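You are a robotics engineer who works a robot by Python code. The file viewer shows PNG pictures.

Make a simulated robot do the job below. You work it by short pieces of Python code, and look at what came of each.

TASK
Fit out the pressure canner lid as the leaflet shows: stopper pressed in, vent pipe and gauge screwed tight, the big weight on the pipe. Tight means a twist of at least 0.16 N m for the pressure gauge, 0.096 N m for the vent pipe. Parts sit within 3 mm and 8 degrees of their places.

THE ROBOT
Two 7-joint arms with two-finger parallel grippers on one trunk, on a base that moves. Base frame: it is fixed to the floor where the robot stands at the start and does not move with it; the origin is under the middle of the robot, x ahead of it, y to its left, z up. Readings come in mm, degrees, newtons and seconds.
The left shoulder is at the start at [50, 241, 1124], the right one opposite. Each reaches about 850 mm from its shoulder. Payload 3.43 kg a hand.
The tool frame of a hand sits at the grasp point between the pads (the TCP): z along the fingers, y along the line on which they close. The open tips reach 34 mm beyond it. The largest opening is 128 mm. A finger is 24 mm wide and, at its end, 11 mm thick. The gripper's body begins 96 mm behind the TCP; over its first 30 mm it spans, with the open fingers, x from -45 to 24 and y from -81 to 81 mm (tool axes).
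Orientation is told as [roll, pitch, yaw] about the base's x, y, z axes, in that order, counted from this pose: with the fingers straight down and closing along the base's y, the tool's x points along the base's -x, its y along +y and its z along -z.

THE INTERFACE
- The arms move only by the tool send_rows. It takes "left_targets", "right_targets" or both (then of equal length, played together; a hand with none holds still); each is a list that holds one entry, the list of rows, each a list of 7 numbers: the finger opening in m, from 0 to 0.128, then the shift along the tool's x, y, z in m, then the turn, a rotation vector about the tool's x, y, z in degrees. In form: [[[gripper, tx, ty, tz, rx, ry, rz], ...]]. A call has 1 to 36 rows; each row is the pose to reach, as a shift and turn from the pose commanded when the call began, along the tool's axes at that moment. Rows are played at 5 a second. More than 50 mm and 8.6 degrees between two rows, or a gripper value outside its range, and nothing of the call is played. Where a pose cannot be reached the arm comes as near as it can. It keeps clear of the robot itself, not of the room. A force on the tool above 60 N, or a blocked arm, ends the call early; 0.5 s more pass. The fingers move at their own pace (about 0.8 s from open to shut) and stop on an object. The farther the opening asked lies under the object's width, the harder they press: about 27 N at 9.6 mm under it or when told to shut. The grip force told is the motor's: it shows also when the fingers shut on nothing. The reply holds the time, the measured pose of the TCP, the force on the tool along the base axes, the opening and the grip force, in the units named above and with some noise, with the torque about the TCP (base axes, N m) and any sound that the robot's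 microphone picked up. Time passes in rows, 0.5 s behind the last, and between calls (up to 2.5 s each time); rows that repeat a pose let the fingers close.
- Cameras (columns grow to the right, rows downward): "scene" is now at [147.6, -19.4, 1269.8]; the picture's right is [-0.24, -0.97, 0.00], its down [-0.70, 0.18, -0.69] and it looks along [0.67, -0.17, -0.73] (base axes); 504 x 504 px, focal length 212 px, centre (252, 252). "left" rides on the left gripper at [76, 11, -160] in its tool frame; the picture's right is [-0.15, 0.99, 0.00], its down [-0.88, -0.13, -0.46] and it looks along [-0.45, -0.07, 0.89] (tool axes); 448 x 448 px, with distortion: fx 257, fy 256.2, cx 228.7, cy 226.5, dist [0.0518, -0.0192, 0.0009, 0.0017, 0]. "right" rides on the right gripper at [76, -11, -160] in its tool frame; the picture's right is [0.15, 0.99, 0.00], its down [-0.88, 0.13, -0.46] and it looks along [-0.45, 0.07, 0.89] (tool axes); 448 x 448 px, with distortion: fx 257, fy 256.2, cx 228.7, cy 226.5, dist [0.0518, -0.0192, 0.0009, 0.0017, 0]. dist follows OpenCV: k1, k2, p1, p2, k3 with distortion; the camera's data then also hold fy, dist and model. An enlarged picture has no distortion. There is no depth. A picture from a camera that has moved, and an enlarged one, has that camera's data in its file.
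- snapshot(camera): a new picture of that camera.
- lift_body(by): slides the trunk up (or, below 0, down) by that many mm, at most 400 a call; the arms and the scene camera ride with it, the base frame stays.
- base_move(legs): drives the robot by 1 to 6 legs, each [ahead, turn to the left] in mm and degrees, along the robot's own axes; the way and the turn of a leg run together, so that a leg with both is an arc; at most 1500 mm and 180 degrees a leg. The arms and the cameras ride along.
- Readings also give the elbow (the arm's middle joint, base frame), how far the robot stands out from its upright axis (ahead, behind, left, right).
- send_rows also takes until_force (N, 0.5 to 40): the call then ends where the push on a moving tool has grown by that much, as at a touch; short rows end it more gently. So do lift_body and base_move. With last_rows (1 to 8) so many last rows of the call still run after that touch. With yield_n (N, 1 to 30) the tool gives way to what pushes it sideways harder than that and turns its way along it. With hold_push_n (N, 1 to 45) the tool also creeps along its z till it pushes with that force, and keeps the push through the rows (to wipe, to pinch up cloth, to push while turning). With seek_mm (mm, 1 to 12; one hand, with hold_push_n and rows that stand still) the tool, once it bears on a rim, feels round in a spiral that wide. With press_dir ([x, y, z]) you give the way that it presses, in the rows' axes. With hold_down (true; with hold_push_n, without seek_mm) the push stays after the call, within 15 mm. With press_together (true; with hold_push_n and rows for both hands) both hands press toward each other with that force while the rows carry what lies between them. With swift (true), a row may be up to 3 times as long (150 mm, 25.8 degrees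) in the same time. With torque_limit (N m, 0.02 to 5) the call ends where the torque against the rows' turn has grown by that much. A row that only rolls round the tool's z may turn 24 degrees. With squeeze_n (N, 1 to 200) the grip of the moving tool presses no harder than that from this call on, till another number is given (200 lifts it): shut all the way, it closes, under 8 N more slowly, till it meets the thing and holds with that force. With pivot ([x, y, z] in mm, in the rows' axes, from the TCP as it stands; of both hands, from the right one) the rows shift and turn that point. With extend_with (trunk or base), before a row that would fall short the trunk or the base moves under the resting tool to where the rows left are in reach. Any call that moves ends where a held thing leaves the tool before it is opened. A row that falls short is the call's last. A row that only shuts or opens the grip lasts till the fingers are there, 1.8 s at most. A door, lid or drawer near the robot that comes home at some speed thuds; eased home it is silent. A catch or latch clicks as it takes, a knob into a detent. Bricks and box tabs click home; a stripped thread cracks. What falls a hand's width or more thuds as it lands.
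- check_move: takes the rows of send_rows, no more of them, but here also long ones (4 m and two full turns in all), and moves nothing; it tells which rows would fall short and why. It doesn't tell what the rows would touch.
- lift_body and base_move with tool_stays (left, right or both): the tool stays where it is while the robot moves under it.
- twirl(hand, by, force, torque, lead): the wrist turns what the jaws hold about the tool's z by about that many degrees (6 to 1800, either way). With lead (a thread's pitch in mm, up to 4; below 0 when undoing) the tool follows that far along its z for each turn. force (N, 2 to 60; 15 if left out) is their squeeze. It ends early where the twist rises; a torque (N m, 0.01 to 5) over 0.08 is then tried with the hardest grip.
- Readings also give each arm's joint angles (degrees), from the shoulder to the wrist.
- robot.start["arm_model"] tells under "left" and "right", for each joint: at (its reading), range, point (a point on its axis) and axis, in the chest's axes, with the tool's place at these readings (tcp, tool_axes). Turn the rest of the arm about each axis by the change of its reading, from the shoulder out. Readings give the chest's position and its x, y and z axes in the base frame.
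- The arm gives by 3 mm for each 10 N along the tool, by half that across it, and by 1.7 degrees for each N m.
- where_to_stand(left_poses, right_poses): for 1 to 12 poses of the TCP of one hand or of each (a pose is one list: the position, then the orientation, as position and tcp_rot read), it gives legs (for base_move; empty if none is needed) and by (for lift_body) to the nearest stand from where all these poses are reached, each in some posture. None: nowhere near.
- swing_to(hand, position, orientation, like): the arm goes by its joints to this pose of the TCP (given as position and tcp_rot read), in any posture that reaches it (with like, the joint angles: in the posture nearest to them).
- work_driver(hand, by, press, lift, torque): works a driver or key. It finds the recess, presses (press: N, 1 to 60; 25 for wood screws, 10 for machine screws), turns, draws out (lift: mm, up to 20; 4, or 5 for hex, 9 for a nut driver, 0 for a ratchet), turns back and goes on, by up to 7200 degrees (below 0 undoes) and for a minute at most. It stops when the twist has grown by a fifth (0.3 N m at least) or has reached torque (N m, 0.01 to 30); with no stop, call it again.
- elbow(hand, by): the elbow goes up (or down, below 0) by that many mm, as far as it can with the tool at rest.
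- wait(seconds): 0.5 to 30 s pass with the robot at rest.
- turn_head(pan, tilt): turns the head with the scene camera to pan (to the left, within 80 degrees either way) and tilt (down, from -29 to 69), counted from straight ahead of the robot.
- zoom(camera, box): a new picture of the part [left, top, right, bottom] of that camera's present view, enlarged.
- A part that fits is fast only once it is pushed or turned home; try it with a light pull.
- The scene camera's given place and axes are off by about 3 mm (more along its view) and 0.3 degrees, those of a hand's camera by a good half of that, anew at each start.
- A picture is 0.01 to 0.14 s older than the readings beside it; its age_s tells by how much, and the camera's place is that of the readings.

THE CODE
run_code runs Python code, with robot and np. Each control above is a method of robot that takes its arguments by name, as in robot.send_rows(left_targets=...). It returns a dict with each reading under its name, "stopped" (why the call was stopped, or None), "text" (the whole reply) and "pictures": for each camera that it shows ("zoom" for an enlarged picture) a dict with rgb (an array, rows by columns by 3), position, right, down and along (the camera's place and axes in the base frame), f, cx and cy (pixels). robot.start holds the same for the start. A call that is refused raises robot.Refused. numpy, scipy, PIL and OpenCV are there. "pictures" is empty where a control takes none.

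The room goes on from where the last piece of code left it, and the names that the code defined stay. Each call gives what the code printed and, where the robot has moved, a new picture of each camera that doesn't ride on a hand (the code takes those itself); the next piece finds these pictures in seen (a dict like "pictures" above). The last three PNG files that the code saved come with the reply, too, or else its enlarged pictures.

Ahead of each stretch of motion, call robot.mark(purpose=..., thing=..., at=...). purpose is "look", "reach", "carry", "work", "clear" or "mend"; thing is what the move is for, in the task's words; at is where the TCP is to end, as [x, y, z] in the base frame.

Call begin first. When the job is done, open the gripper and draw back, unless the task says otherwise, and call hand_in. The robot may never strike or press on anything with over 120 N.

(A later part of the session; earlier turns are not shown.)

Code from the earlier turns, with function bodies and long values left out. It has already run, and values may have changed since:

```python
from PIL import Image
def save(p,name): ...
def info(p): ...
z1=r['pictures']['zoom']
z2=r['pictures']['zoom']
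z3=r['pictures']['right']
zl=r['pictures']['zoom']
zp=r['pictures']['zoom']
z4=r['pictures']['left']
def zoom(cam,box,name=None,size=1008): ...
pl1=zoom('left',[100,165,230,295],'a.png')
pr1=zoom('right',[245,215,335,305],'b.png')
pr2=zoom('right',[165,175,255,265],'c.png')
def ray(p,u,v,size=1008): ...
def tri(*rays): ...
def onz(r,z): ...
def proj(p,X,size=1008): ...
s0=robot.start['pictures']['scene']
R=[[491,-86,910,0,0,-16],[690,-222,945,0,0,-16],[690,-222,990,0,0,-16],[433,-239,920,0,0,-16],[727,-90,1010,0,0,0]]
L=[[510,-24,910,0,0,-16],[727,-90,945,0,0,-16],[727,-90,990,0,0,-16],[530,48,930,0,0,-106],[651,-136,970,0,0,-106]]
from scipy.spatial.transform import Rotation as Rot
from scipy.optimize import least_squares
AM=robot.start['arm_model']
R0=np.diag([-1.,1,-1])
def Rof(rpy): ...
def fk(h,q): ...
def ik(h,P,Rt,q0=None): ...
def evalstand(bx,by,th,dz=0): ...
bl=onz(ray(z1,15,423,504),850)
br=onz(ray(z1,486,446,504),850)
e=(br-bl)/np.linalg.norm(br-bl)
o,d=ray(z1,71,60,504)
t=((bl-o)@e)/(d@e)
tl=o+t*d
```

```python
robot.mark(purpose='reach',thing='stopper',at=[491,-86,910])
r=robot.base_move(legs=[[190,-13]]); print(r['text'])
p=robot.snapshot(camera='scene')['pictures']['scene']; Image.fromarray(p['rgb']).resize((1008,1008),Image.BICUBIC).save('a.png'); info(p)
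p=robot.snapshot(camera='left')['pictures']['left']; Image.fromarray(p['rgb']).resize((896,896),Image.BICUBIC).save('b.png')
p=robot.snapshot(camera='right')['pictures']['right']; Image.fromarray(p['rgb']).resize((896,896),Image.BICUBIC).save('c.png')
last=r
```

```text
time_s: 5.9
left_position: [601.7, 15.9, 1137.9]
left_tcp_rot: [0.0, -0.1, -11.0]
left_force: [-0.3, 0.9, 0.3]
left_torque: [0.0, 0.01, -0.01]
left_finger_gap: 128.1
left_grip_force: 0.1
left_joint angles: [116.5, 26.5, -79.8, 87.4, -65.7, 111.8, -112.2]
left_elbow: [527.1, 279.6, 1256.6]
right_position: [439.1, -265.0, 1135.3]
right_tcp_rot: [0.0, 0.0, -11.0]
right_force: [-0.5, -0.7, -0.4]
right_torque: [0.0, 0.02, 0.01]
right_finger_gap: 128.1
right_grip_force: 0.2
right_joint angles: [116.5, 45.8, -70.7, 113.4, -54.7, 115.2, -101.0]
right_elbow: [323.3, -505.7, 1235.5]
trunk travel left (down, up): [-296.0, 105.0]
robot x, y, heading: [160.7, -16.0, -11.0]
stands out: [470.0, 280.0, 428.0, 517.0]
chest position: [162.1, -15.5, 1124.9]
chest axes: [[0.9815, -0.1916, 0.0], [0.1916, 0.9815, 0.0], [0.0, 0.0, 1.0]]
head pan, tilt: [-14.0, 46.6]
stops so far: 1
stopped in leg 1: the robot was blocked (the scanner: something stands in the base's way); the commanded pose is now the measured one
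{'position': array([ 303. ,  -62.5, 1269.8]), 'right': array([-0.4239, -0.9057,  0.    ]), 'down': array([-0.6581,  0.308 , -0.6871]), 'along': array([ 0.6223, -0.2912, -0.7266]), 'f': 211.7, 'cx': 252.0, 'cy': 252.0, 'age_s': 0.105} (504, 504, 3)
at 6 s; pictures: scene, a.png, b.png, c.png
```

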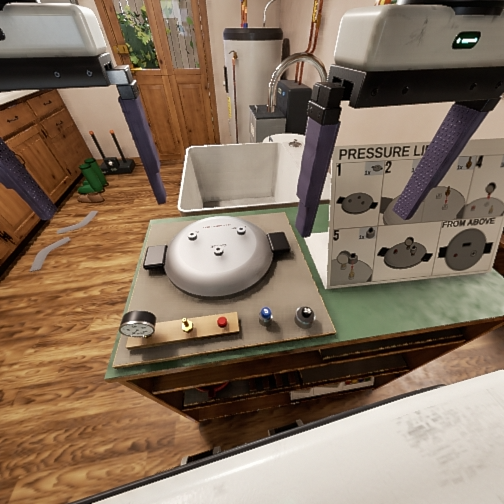

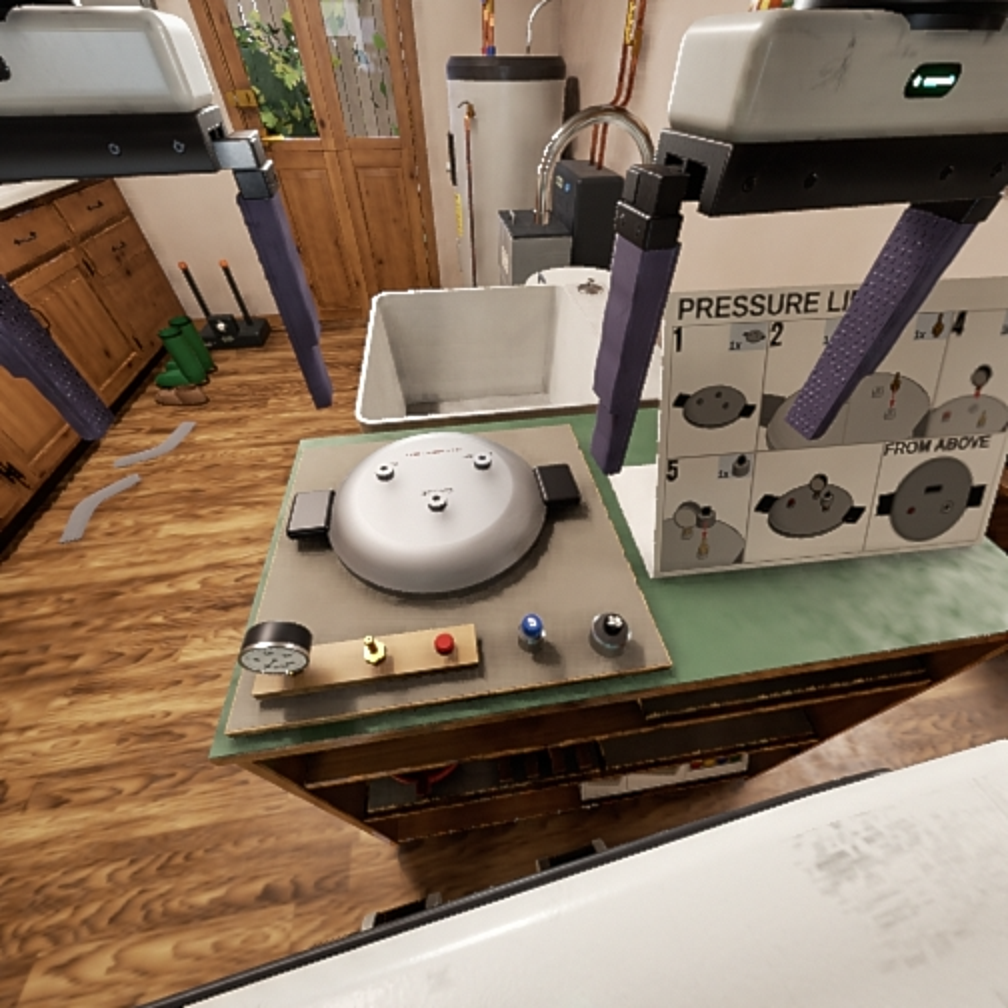

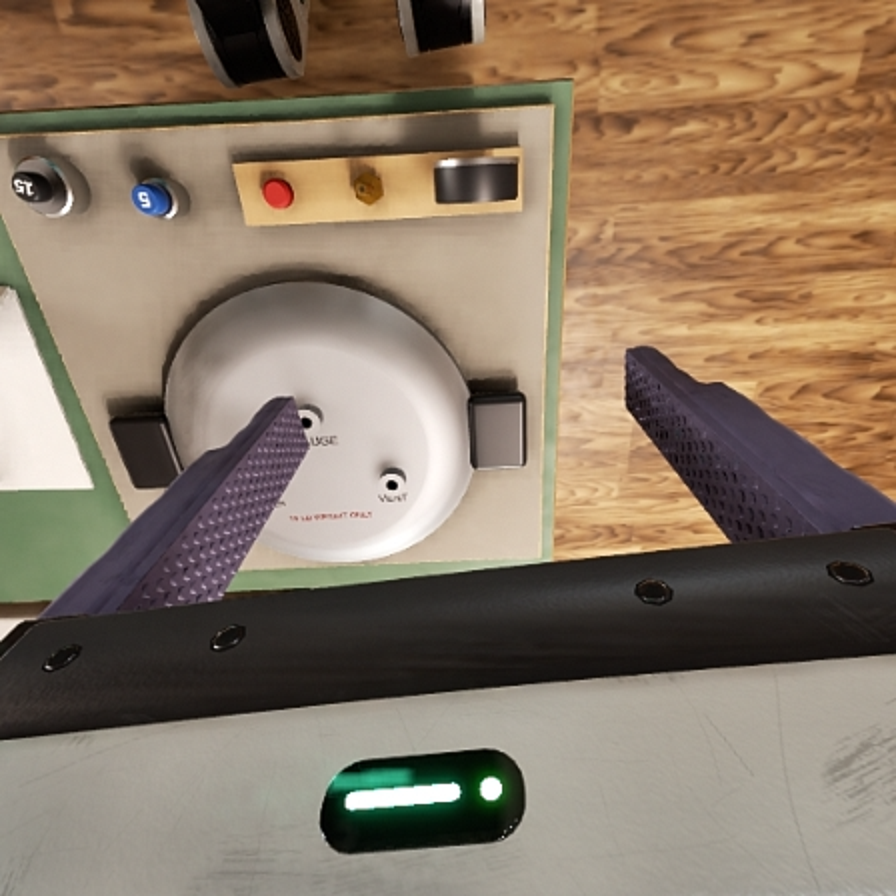

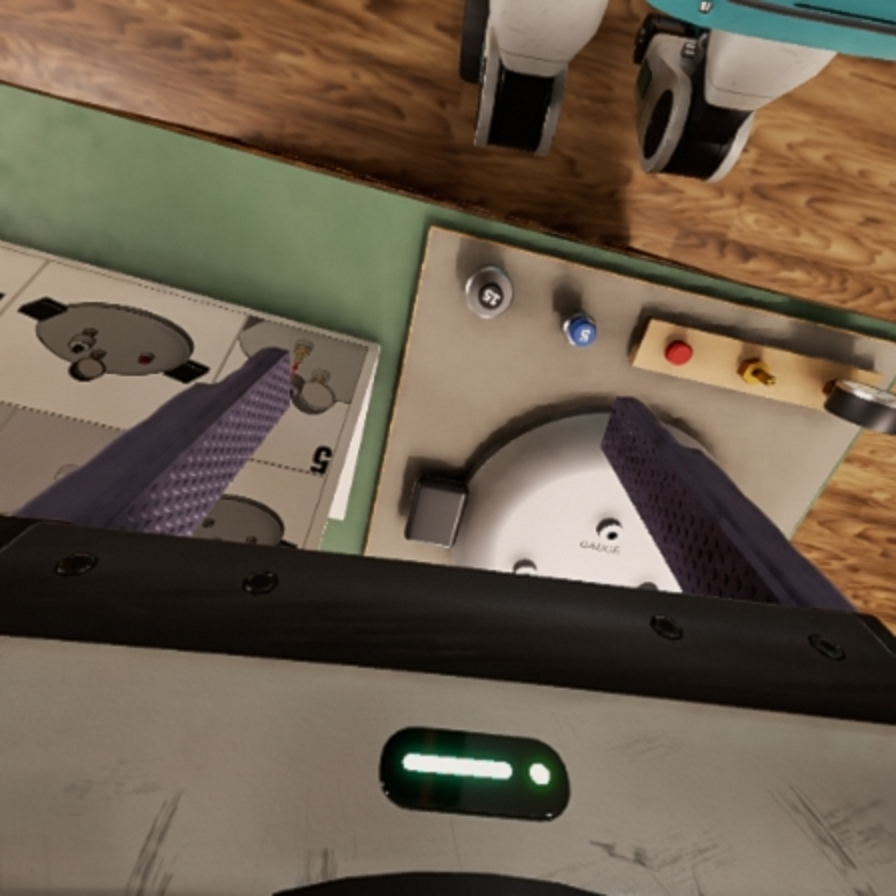

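```python
evalstand(162,-15.5,-11)
sA=zoom('scene',[110,275,250,375],'a.png'); info(sA)
lA=zoom('left',[110,50,270,140],'b.png'); info(lA)
rA=zoom('right',[310,140,448,230],'c.png'); info(rA)
```

```text
stand 162 -15.5 -11 0
   right stop pick [ 95.  16. -90. 113. -86.  89. -78.] 0.0
   right stop put [  98.   16.  -92.   64.  -83.   94. -126.] 0.0
   right w pick [ 94.  50. -86. 135. -84.  93. -90.] 0.0
   right w up [107.  47. -77. 128. -65. 102. -90.] 0.0
   right w put [ 105.  -14.  -92.   26.  -78.  100. -150.] 0.0
   left v pick [ 95.  26. -91. 119. -85.  89. -93.] 0.0
   left v put [  98.    3.  -93.   51.  -82.   93. -137.] 0.0
   left g pick [  77.   30.  -66.  131.  -90.  114. -171.] 58.4
   left g put [ 102.    9.  -91.   98.  -90.   88. -171.] 127.6
   left w pick [  99.  -17.  -91.   83.  -81.   87. -120.] 0.0
   left w put [ 104.    1.  -90.   45.  -80.  100. -154.] 0.0
{'position': array([ 303. ,  -62.5, 1269.8]), 'right': array([-0.4239, -0.9057,  0.    ]), 'down': array([-0.6581,  0.308 , -0.6871]), 'along': array([ 0.6223, -0.2912, -0.7266]), 'f': 762.3, 'cx': 511.2, 'cy': -10.8, 'age_s': 0.105} (504, 504, 3)
{'position': array([ 527.6,   40.2, 1297.1]), 'right': array([3.346e-01, 9.424e-01, 3.000e-04]), 'down': array([ 0.8386, -0.2979,  0.4561]), 'along': array([ 0.43  , -0.1523, -0.8899]), 'f': 727.4, 'cx': 332.1, 'cy': 591.4, 'age_s': 0.128} (448, 448, 3)
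{'position': array([ 362.7, -260.9, 1292.9]), 'right': array([4.46e-02, 9.99e-01, 3.00e-04]), 'down': array([ 0.8892, -0.0399,  0.4556]), 'along': array([ 0.4552, -0.0201, -0.8902]), 'f': 869.5, 'cx': -271.9, 'cy': 363.3, 'age_s': 0.11} (448, 448, 3)
at 6 s; pictures: a.png, b.png, c.png
```

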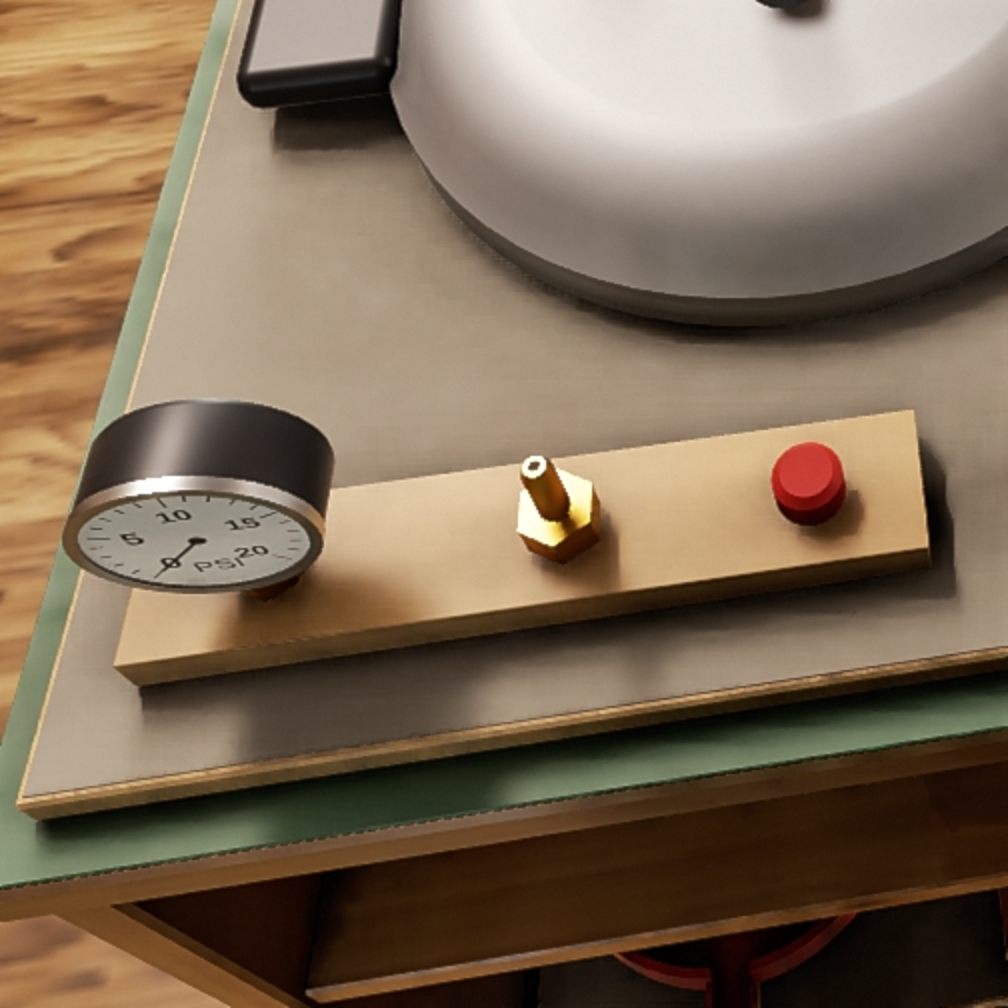

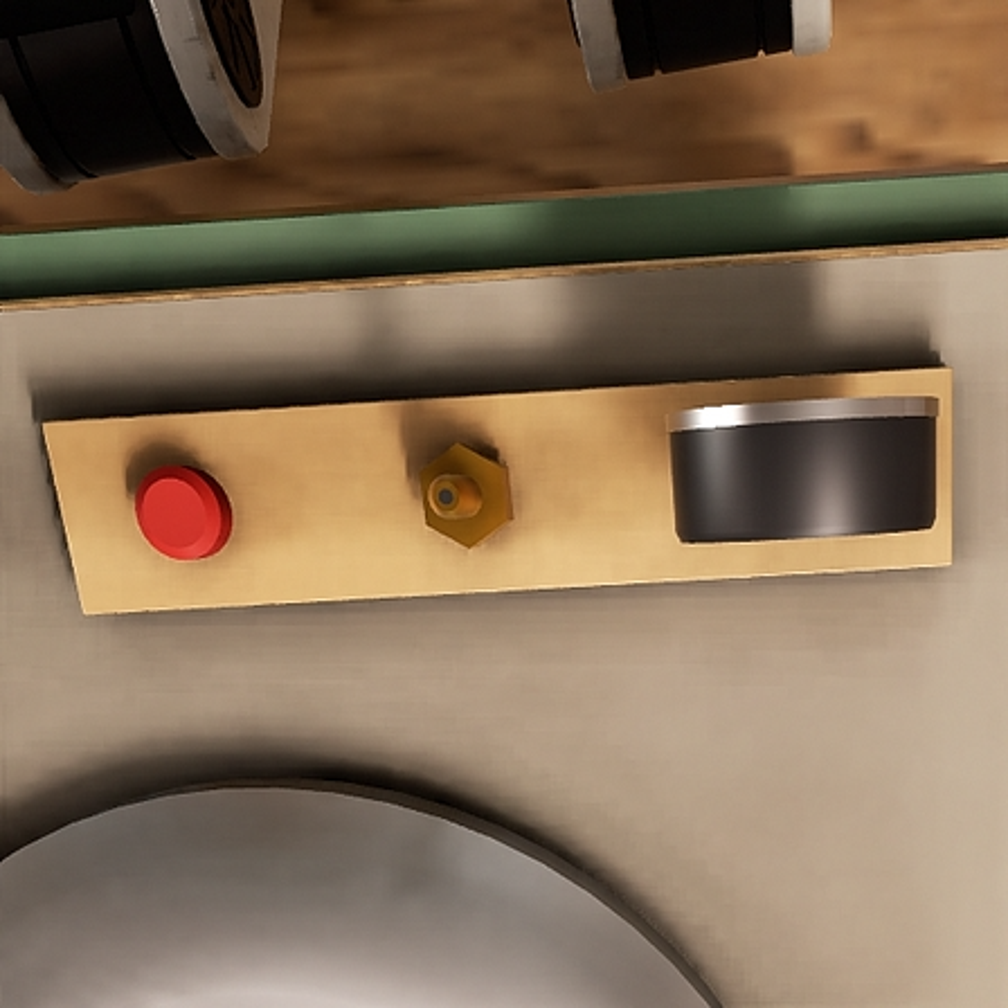

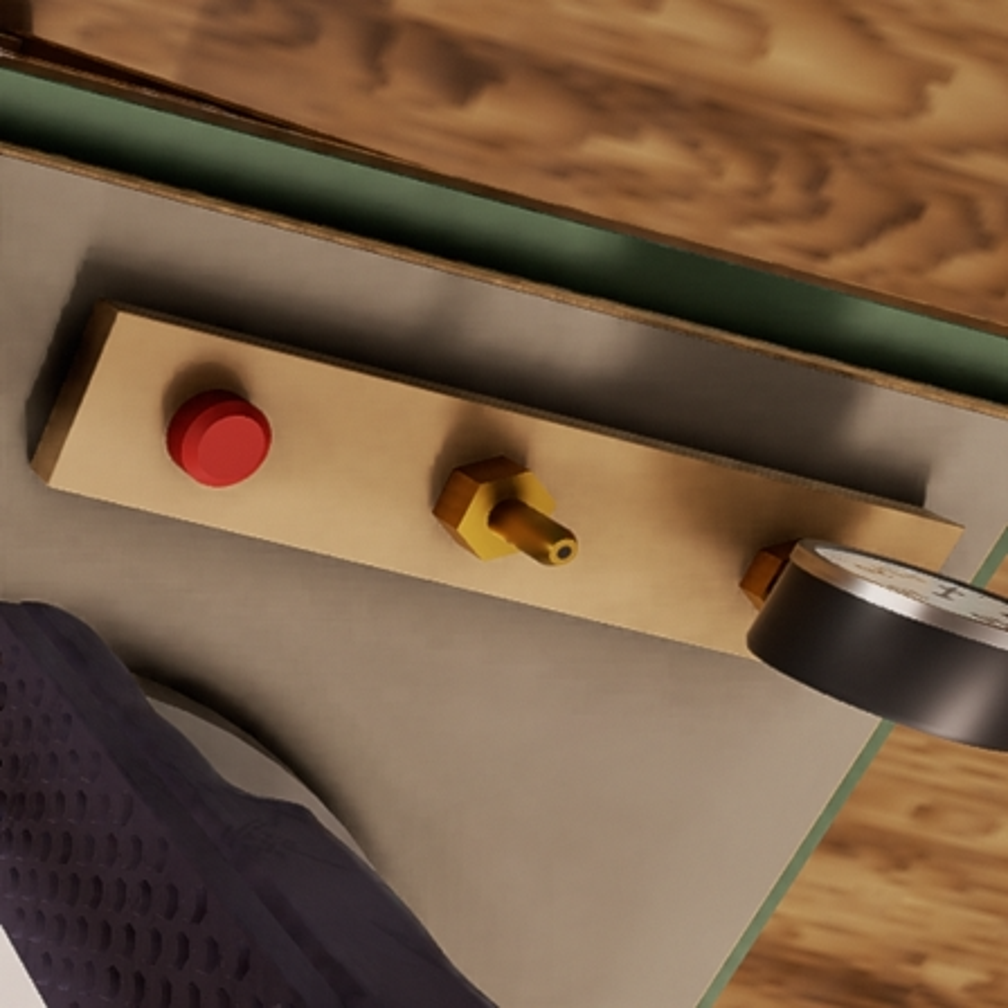

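```python
obs={}
def add(name,*items): obs.setdefault(name,[]).extend(items)
add('tip',('s',zp,519,327),('l',pl1,429,394),('r',pr1,662,625),('s',sA,535,466),('l',lA,445,496),('r',rA,564,552))
add('stop',('s',zp,798,403),('l',pl1,163,309),('r',pr1,296,408),('s',sA,805,470),('l',lA,175,513),('r',rA,229,447))
add('c1',('s',zp,919,500),('l',pl1,41,193),('r',pr1,186,217),('s',sA,930,548),('l',lA,43,423),('r',rA,119,311))
add('c2',('s',zp,920,380),('l',pl1,53,355),('r',pr1,78,399),('s',sA,913,409),('l',lA,85,614),('r',rA,48,486))
add('c3',('s',zp,79,474),('l',pl1,956,313),('s',sA,114,666),('l',lA,951,368),('r',rA,965,526))
add('dial',('s',zp,186,328),('l',pl1,782,408),('s',sA,198,541))
for k,v in obs.items():
    print(k,tri(*[ray(*x[1:]) for x in v]), tri(*[ray(*x[1:]) for x in v[-3:]]))
sB=zoom('scene',[175,198,259,282],'a.png')
lB=zoom('left',[140,190,215,265],'b.png')
rB=zoom('right',[250,230,335,315],'c.png')
```

```text
tip (array([509.2, -23.5, 909.7]), array([3.1, 2.5, 0.4, 2.8, 4.1, 1.5])) (array([509. , -23.4, 908.9]), array([3.3, 3.8, 1.1]))
stop (array([490.8, -85.9, 886.1]), array([3.4, 3.1, 0.4, 3. , 4.2, 1.4])) (array([490.7, -85.7, 885.7]), array([3.4, 3.9, 1.2]))
c1 (array([ 463.4, -109. ,  874.5]), array([3.5, 2.6, 0.7, 2.4, 4.4, 1. ])) (array([ 463.1, -108.8,  873.3]), array([3.1, 3.8, 0.8]))
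c2 (array([ 501.5, -120. ,  874.7]), array([3. , 2.4, 0.5, 2.7, 4.2, 1.1])) (array([ 501.2, -119.9,  873.9]), array([3.2, 3.8, 0.8]))
c3 (array([521.7,  87.7, 873.6]), array([3.9, 2.8, 3.1, 4.3, 2.3])) (array([521.6,  88.3, 872.3]), array([3.8, 3.8, 1.7]))
dial (array([522.6,  51.3, 915.2]), array([2.6, 3.6, 1. ])) (array([522.6,  51.3, 915.2]), array([2.6, 3.6, 1. ]))
at 6 s; pictures: a.png, b.png, c.png
```

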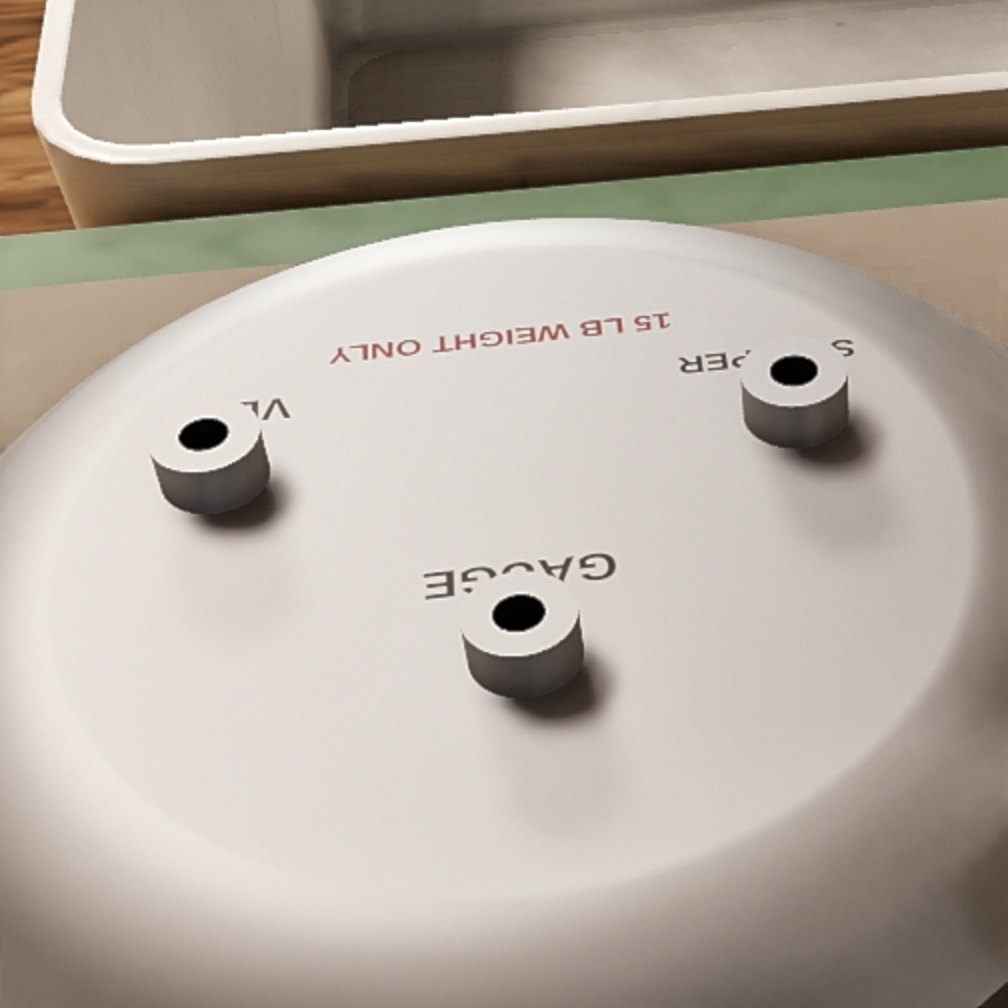

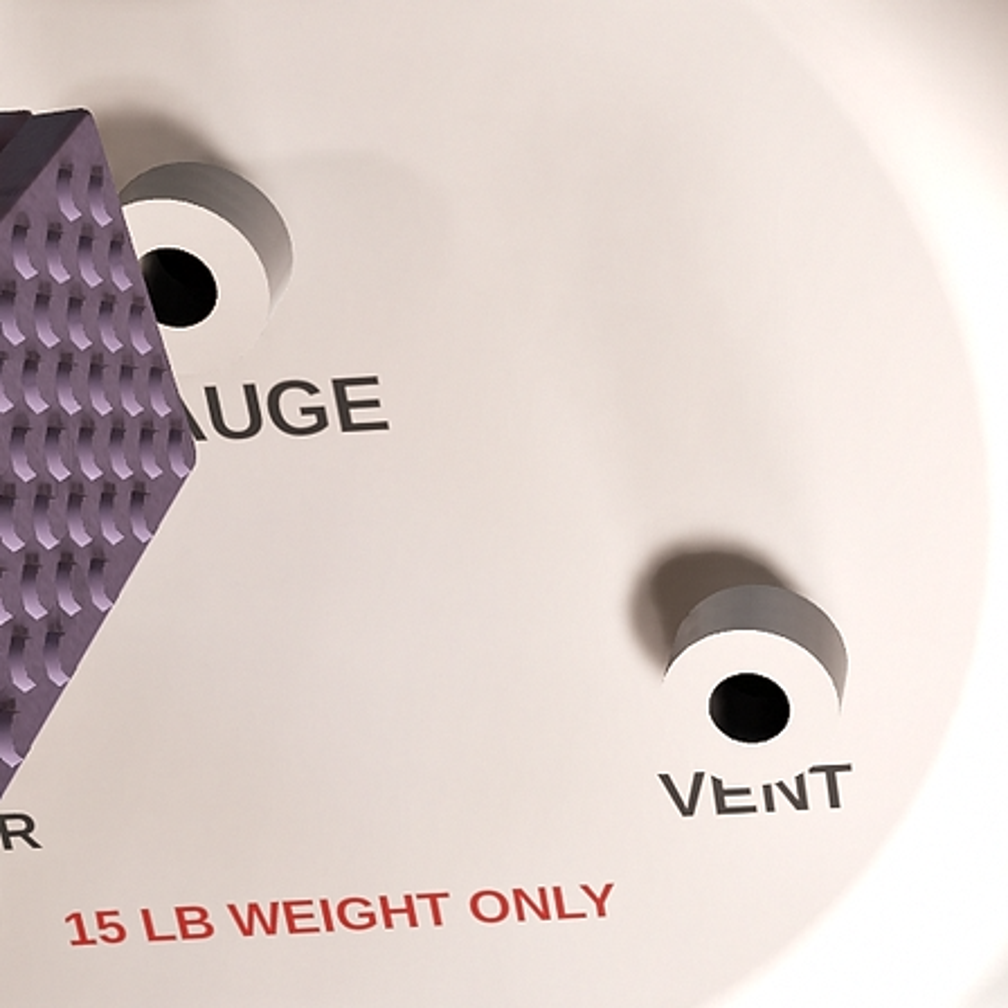

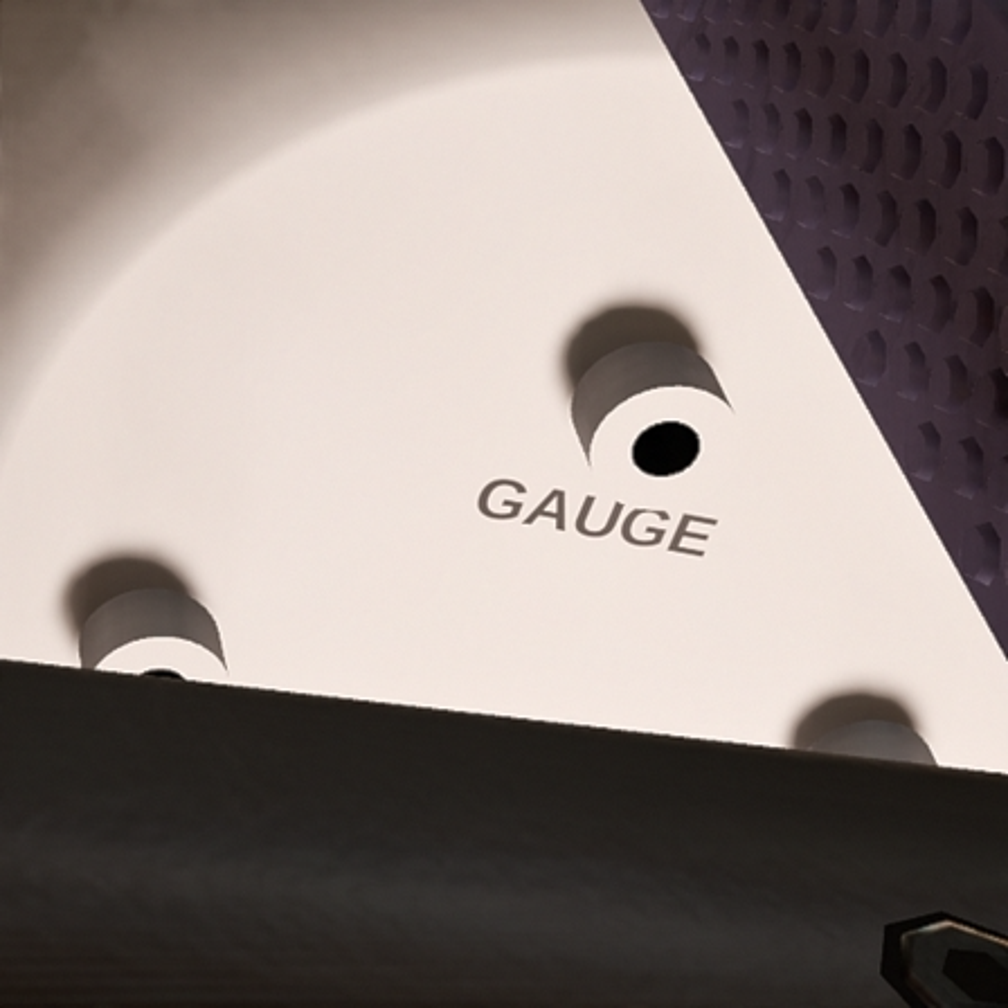

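```python
add('bG',('s',zl,474,440),('l',pl1,141,966),('s',sB,518.5,612),('l',lB,177,287.5),('r',rB,666,448.5))
add('bV',('s',zl,243,295),('s',sB,203,434),('l',lB,749.5,707.5))
add('bS',('s',zl,723,302),('s',sB,793.5,370))
add('w15',('s',z2,862,652),('r',pr2,290,472))
fl1=zoom('left',[110,180,185,255]); fl2=zoom('left',[290,155,365,230])
fr1=zoom('right',[100,155,175,230]); fr2=zoom('right',[275,180,350,255])
def side(ps,name,size=896,gain=1.0):
    ims=[np.array(Image.fromarray((255*(p['rgb']/255.)**(1/gain)).astype(np.uint8)).resize((size,size),Image.BICUBIC)) for p in ps]
    Image.fromarray(np.hstack(ims)).save(name)
side([fl1,fl2],'a.png',gain=1.6); side([fr1,fr2],'b.png',gain=1.6)
```

```text
at 6 s; pictures: a.png, b.png
```

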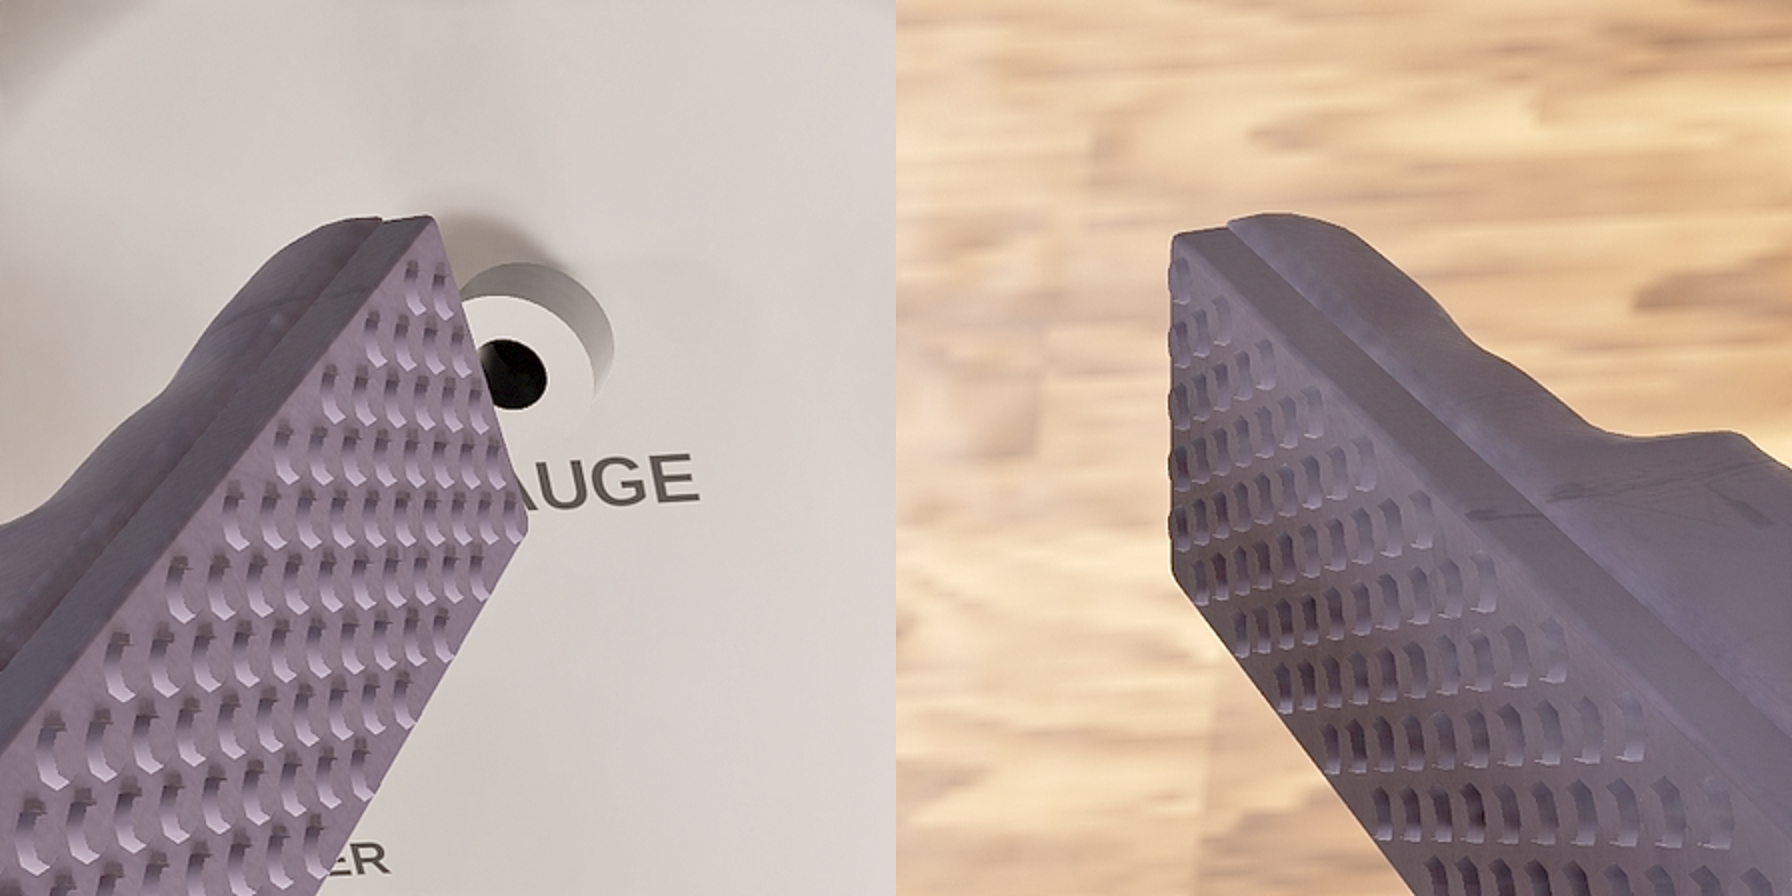

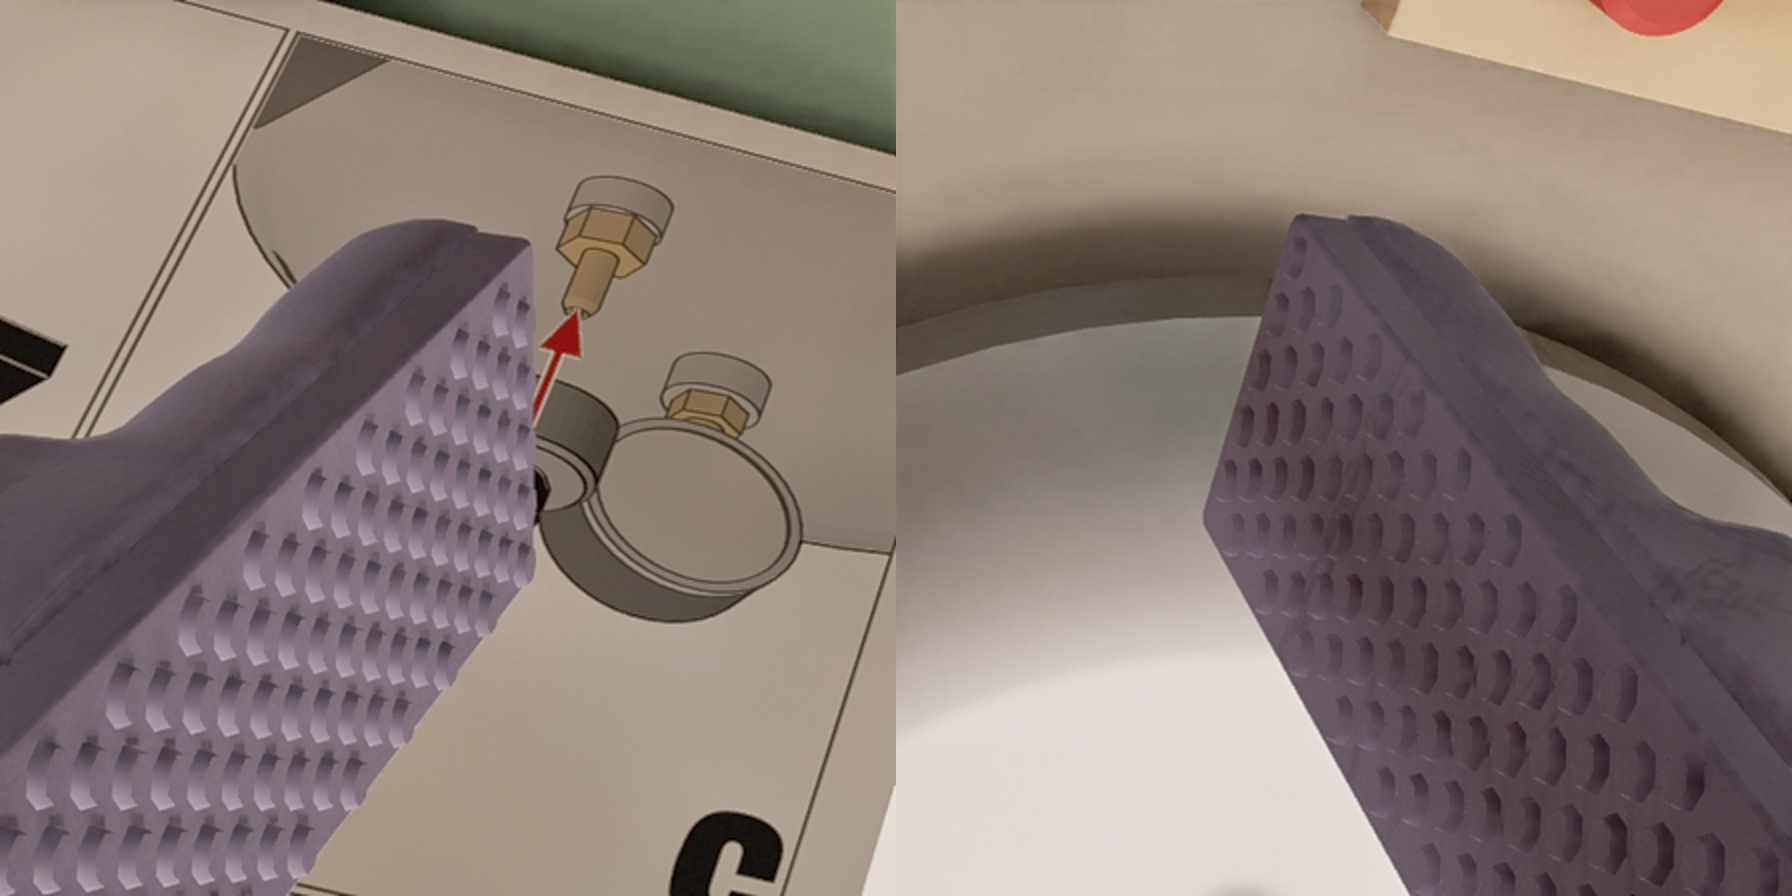

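```python
for i in range(3):
    r=robot.snapshot(camera='left'); print(r['text'][:600]); p=r['pictures']['left']; print(p['position'],p['along'],p['right'])
print(r.keys())
def camtool(p,pos,rpy):
    Rt=Rof(rpy); return Rt.T@(p['position']-np.array(pos)), Rt.T@np.c_[p['right'],p['down'],p['along']]
np.set_printoptions(suppress=True,precision=4)
print(camtool(z4,robot.start['left_position'],robot.start['left_tcp_rot']))
print(camtool(fl1,last['left_position'],last['left_tcp_rot']))
print(camtool(z3,robot.start['right_position'],robot.start['right_tcp_rot']))
print(camtool(fr1,last['right_position'],last['right_tcp_rot']))
```

```text
taken
[ 527.6   40.2 1297.1] [ 0.43   -0.1523 -0.8899] [3.346e-01 9.424e-01 3.000e-04]
taken
[ 527.6   40.2 1297.1] [ 0.43   -0.1523 -0.8899] [3.346e-01 9.424e-01 3.000e-04]
taken
[ 527.6   40.2 1297.1] [ 0.43   -0.1523 -0.8899] [3.346e-01 9.424e-01 3.000e-04]
dict_keys(['stopped', 'text', 'taken', 'pictures'])
(array([  77.0466,    9.6   , -158.6699]), array([[-0.1445, -0.882 , -0.4486],
       [ 0.9894, -0.1283, -0.0667],
       [ 0.0013, -0.4536,  0.8912]]))
(array([  77.0973,    9.7146, -159.3348]), array([[-0.1486, -0.8808, -0.4496],
       [ 0.9889, -0.1324, -0.0675],
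       [-0.    , -0.4546,  0.8907]]))
(array([  75.48  ,  -11.2   , -160.3685]), array([[ 0.1477, -0.8795, -0.4524],
       [ 0.989 ,  0.1313,  0.0677],
       [-0.0001, -0.4573,  0.8892]]))
(array([  75.7786,  -10.5531, -157.6   ]), array([[ 0.1468, -0.8805, -0.4507],
       [ 0.9892,  0.1305,  0.0671],
       [-0.0003, -0.4556,  0.8902]]))
at 6 s; pictures: none, as the robot has not moved
```

```python
def nomcam(c):
    s=1 if c=='l' else -1
    a=np.radians(8.5); t=np.radians(27.1)
    u=np.array([np.cos(a),s*np.sin(a),0]); right=np.array([-s*np.sin(a),np.cos(a),0])
    along=-u*np.sin(t)+np.array([0,0,np.cos(t)]); down=np.cross(along,right)
    return np.array([76,11.2*s,-160.]),np.c_[right,down,along]
def ndir(p,u,v,size=1008):
    s=p['rgb'].shape[1]/size
    return np.array([(u*s-p['cx'])/p['f'],(v*s-p['cy'])/p['f'],1.])
fobs=[('l',fl1,434,215,1,-1),('l',fl1,529,532,-1,-1),('l',fl2,278,233,1,1),('l',fl2,276,572,-1,1),
      ('r',fr1,530,240,1,-1),('r',fr1,533,578,-1,-1),('r',fr2,400,213,1,1),('r',fr2,306,518,-1,1)]
for c,p,u,v,sx,sy in fobs:
    o,Rc=nomcam(c); d=Rc@ndir(p,u,v,896); print(c,sx,sy,o+d*(34-o[2])/d[2])
```

```text
l 1 -1 [ 12.9459 -64.64    34.    ]
l -1 -1 [-11.1179 -64.9378  34.    ]
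l 1 1 [12.5987 66.5036 34.    ]
l -1 1 [-10.9829  66.3304  34.    ]
r 1 -1 [ 12.1474 -66.7257  34.    ]
r -1 -1 [-11.4262 -66.4972  34.    ]
r 1 1 [12.6842 62.2986 34.    ]
r -1 1 [-10.4313  62.2847  34.    ]
at 6 s; pictures: none, as the robot has not moved
```

```python
CI={'s':0,'l':1,'r':2}
def key(c,p): return (c,)+tuple(np.round(p['position'],2))+tuple(np.round(p['right'],4))
cal=np.zeros((3,6)); PT={}; PN={}
extra=[]   # functions of the points giving more residuals
def bundle(verbose=True):
    global cal,PT,PN
    names=list(obs); keys=sorted({key(o[0],o[1]) for v in obs.values() for o in v})
    x0=np.r_[np.zeros(18),11.8,64.8,np.zeros(6*len(keys)),np.concatenate([tri(*[ray(*o[1:]) for o in obs[n]])[0] for n in names])]
    K=20+6*len(keys)
    def f(x):
        c=x[:18].reshape(3,6); res=[]
        res+=list(c[0]/[.3,.3,.3,3,3,5])+list(c[1]/[.18,.18,.18,1.7,1.7,2.8])+list(c[2]/[.18,.18,.18,1.7,1.7,2.8])+[(x[18]-11.8)/.5,(x[19]-64.8)/.6]
        pn=x[20:K].reshape(-1,6)
        for k,n in zip(keys,pn): res+=list(n/([.02,.02,.02,.3,.3,.3] if k[0]=='s' else [.05,.05,.05,.6,.6,.6]))
        dR=[Rot.from_rotvec(np.radians(c[i,:3])).as_matrix() for i in range(3)]
        nR=Rot.from_rotvec(np.radians(pn[:,:3])).as_matrix()
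        for cc,p,u,v,sx,sy in fobs:
            o,Rc=nomcam(cc); q=dR[CI[cc]].T@(Rc.T@(np.array([sx*x[18],sy*x[19],34])-o)-c[CI[cc],3:])
            res+=list((q[:2]-ndir(p,u,v,896)[:2]*q[2])/0.25)
        P={n:x[K+3*i:K+3*i+3] for i,n in enumerate(names)}
        for n in names:
            for cc,p,u,v in obs[n]:
                j=keys.index(key(cc,p)); Rc=nR[j]@np.c_[p['right'],p['down'],p['along']]
                q=dR[CI[cc]].T@(Rc.T@(P[n]-p['position']-pn[j,3:])-c[CI[cc],3:])
                res+=list((q[:2]/q[2]-ndir(p,u,v)[:2])/0.0007)
        for e in extra: res+=list(np.atleast_1d(e(P)))
        return np.array(res)
    s=least_squares(f,x0); x=s.x; cal=x[:18].reshape(3,6)
    sd=np.sqrt(np.diag(np.linalg.inv(s.jac.T@s.jac)))
    PT={n:x[K+3*i:K+3*i+3] for i,n in enumerate(names)}; PN={k:x[20+6*j:26+6*j] for j,k in enumerate(keys)}
    if verbose:
        print('chi2',round(2*s.cost,1),'dof',len(s.fun)-len(x)); print(np.round(cal,2),np.round(x[18:20],2))
        for i,n in enumerate(names): print(n,np.round(PT[n],1),np.round(sd[K+3*i:K+3*i+3],1))
extra.append(lambda P:[(P['bG'][2]-P['bV'][2])/.2,(P['bG'][2]-P['bS'][2])/.2,(P['c1'][2]-P['c2'][2])/.1,(P['c1'][2]-P['c3'][2])/.1])
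bundle()
def cray(c,p,u,v,size=1008):
    n=PN.get(key(c,p),np.zeros(6)); Rc=Rot.from_rotvec(np.radians(n[:3])).as_matrix()@np.c_[p['right'],p['down'],p['along']]
    d=Rc@Rot.from_rotvec(np.radians(cal[CI[c],:3])).as_matrix()@ndir(p,u,v,size)
    return p['position']+n[3:]+Rc@cal[CI[c],3:], d/np.linalg.norm(d)
def tray(c,p,u,v,size=1008):
    o,Rc=nomcam(c); d=Rc@Rot.from_rotvec(np.radians(cal[CI[c],:3])).as_matrix()@ndir(p,u,v,size)
    return o+Rc@cal[CI[c],3:], d/np.linalg.norm(d)
print('stopper dia',np.linalg.norm(onz(cray('s',sA,771,480),883)-onz(cray('s',sA,844,478),883)))
print('hole dia',np.linalg.norm(onz(cray('s',sB,492,613),912)-onz(cray('s',sB,545,611),912)),'boss dia',np.linalg.norm(onz(cray('s',sB,461,616),912)-onz(cray('s',sB,579,610),912)))
```

```text
chi2 40.1 dof 78
[[ 0.01 -0.21  0.02 -2.03  2.83 -0.24]
 [-0.06 -0.04 -0.12 -0.48  0.46  2.41]
 [ 0.07  0.06  0.22  1.68  1.33 -1.11]] [11.78 64.97]
tip [509.4 -21.6 910.2] [0.7 0.5 1.5]
stop [491.3 -83.7 886.3] [0.8 0.5 1.6]
c1 [ 464.  -106.8  874.5] [0.7 0.5 1.6]
c2 [ 502.  -117.8  874.5] [0.8 0.5 1.6]
c3 [521.6  89.1 874.5] [0.8 0.6 1.6]
dial [519.8  53.4 918. ] [0.9 0.5 1.6]
bG [ 647.5 -132.4  914.5] [1.  0.5 1.6]
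bV [724.7 -89.9 914.6] [1.1 0.6 1.7]
bS [ 691.3 -208.9  914.5] [1.2 0.7 1.7]
w15 [ 435.6 -237.3  899.3] [1.  0.7 2.1]
stopper dia 19.39407125902141
hole dia 10.32472759931225 boss dia 22.91724241700997
at 6 s; pictures: none, as the robot has not moved
```

```python
from scipy.interpolate import BSpline
cmd={'left':[np.array([601.7,15.9,1138.0]),Rof([0,-0.1,-11]),1],'right':[np.array([439.1,-264.9,1134.7]),Rof([0,0,-11]),1]}
gap={'left':128.,'right':128.}
def rpy(Rm): return Rot.from_matrix(Rm@R0.T).as_euler('xyz',degrees=True)
def torows(h,poses):
    P0,Rc=cmd[h][:2]
    return [[float(g)/1000,*map(float,Rc.T@(P-P0)/1000),*map(float,Rot.from_matrix(Rc.T@Rm).as_rotvec(degrees=True))] for P,Rm,g in poses]
def path(h,pts,dyaw=None,yaw=None,g=None,n=None,step=35,gspan=(0,1),yspan=(0,1),tilt=(0,0)):
    P0,Rc=cmd[h][:2]; e0=rpy(Rc)
    if dyaw is None: dyaw=0 if yaw is None else (yaw-e0[2]+180)%360-180
    C=np.array([P0]+[np.array(p,float) for p in pts]); k=min(2,len(C)-1)
    sp=BSpline(np.r_[[0]*k,np.linspace(0,1,len(C)-k+1),[1]*k],C,k); D=sp(np.linspace(0,1,400))
    s=np.r_[0,np.cumsum(np.linalg.norm(np.diff(D,axis=0),axis=1)+1e-9)]
    if n is None: n=int(max(3,np.ceil(1.34*s[-1]/step),np.ceil(1.34*abs(dyaw)/8.3/(yspan[1]-yspan[0]))))
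    t=(np.arange(n)+.5)/n; v=np.minimum(1,np.minimum(t,1-t)/.25); u=np.cumsum(v)/v.sum()
    g0=gap[h]; g1=g0 if g is None else g; out=[]
    for a in u:
        P=np.array([np.interp(a*s[-1],s,D[:,i]) for i in range(3)])
        b=np.clip((a-yspan[0])/(yspan[1]-yspan[0]),0,1); c=np.clip((a-gspan[0])/(gspan[1]-gspan[0]),0,1)
        out.append((P,Rof([e0[0]*(1-a)+tilt[0]*a,e0[1]*(1-a)+tilt[1]*a,e0[2]+dyaw*b]),g0+(g1-g0)*c))
    return out
def still(h,n,g=None): return [(cmd[h][0].copy(),cmd[h][1].copy(),gap[h] if g is None else g)]*n
def brief(r,hs):
    for ln in r['text'].split('\n'):
        if ln.startswith(('trunk','stands','chest axes','head','robot x')): continue
        if ln.startswith('left_') and 'left' not in hs: continue
        if ln.startswith('right_') and 'right' not in hs: continue
        print(ln)
def sync(h,r): cmd[h]=[np.array(r[h+'_position'],float),Rof(r[h+'_tcp_rot']),1]
def play(free=True,check=False,**kw):
    global last
    hs={h:kw.pop(h) for h in ('left','right') if h in kw}
    a={h+'_targets':[torows(h,v)] for h,v in hs.items()}
    if check: print(robot.check_move(**a)['text']); return
    r=robot.send_rows(**a,**kw); last=r; brief(r,hs)
    for h,v in hs.items():
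        gap[h]=v[-1][2]
        if r['stopped'] or 'hold_push_n' in kw or 'yield_n' in kw: sync(h,r)
        else:
            w=cmd[h][2]; P=v[-1][0].copy(); err=np.array(r[h+'_position'])-P; print(h,'err',np.round(err,1))
            if free: w=min(w+1,5); P+=err/w
            cmd[h]=[P,v[-1][1].copy(),w]
    return r
ps=path('right',[[480,-130,1080],[491.3,-83.7,1000],[491.3,-83.7,945]],yaw=-16,g=42)
play(right=ps,check=True); print(len(ps))
```

```text
every row is in reach
12
at 6 s; pictures: scene
```

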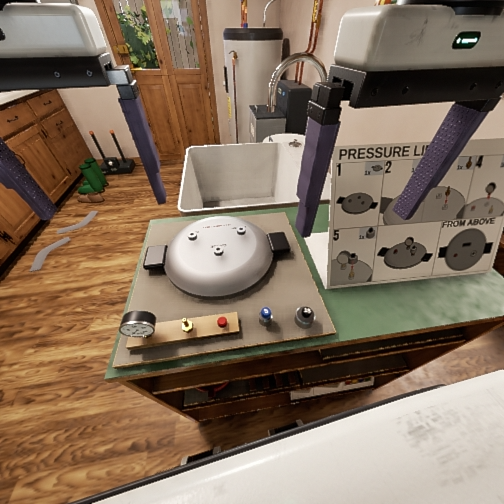

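```python
robot.mark(purpose='reach',thing='stopper',at=[491,-84,912])
r=play(right=ps)
rC=zoom('right',[150,120,350,320],'a.png'); info(rC)
sC=zoom('scene',[170,270,270,370],'b.png')
p=zoom('scene',[324,125,504,305],'c.png')
```

```text
time_s: 8.5
right_position: [489.5, -84.7, 944.7]
right_tcp_rot: [0.3, 0.1, -15.8]
right_force: [-1.0, 0.3, -0.4]
right_torque: [0.04, 0.01, -0.01]
right_finger_gap: 43.7
right_grip_force: 0.1
right_joint angles: [109.0, 15.3, -97.7, 112.1, -73.7, 80.8, -81.0]
right_elbow: [436.3, -376.6, 1222.5]
right joints allow a turn about the tool's z of: [300.0, -90.0]
chest position: [162.9, -14.5, 1124.2]
stops so far: 1
right err [-1.8 -1.  -0.3]
{'position': array([ 414.6,  -75.7, 1103.7]), 'right': array([0.1281, 0.9917, 0.0014]), 'down': array([ 0.8827, -0.1147,  0.4557]), 'along': array([ 0.4521, -0.0571, -0.8901]), 'f': 578.6, 'cx': 177.3, 'cy': 238.5, 'age_s': 0.123} (448, 448, 3)
at 9 s; pictures: scene, a.png, b.png, c.png
```

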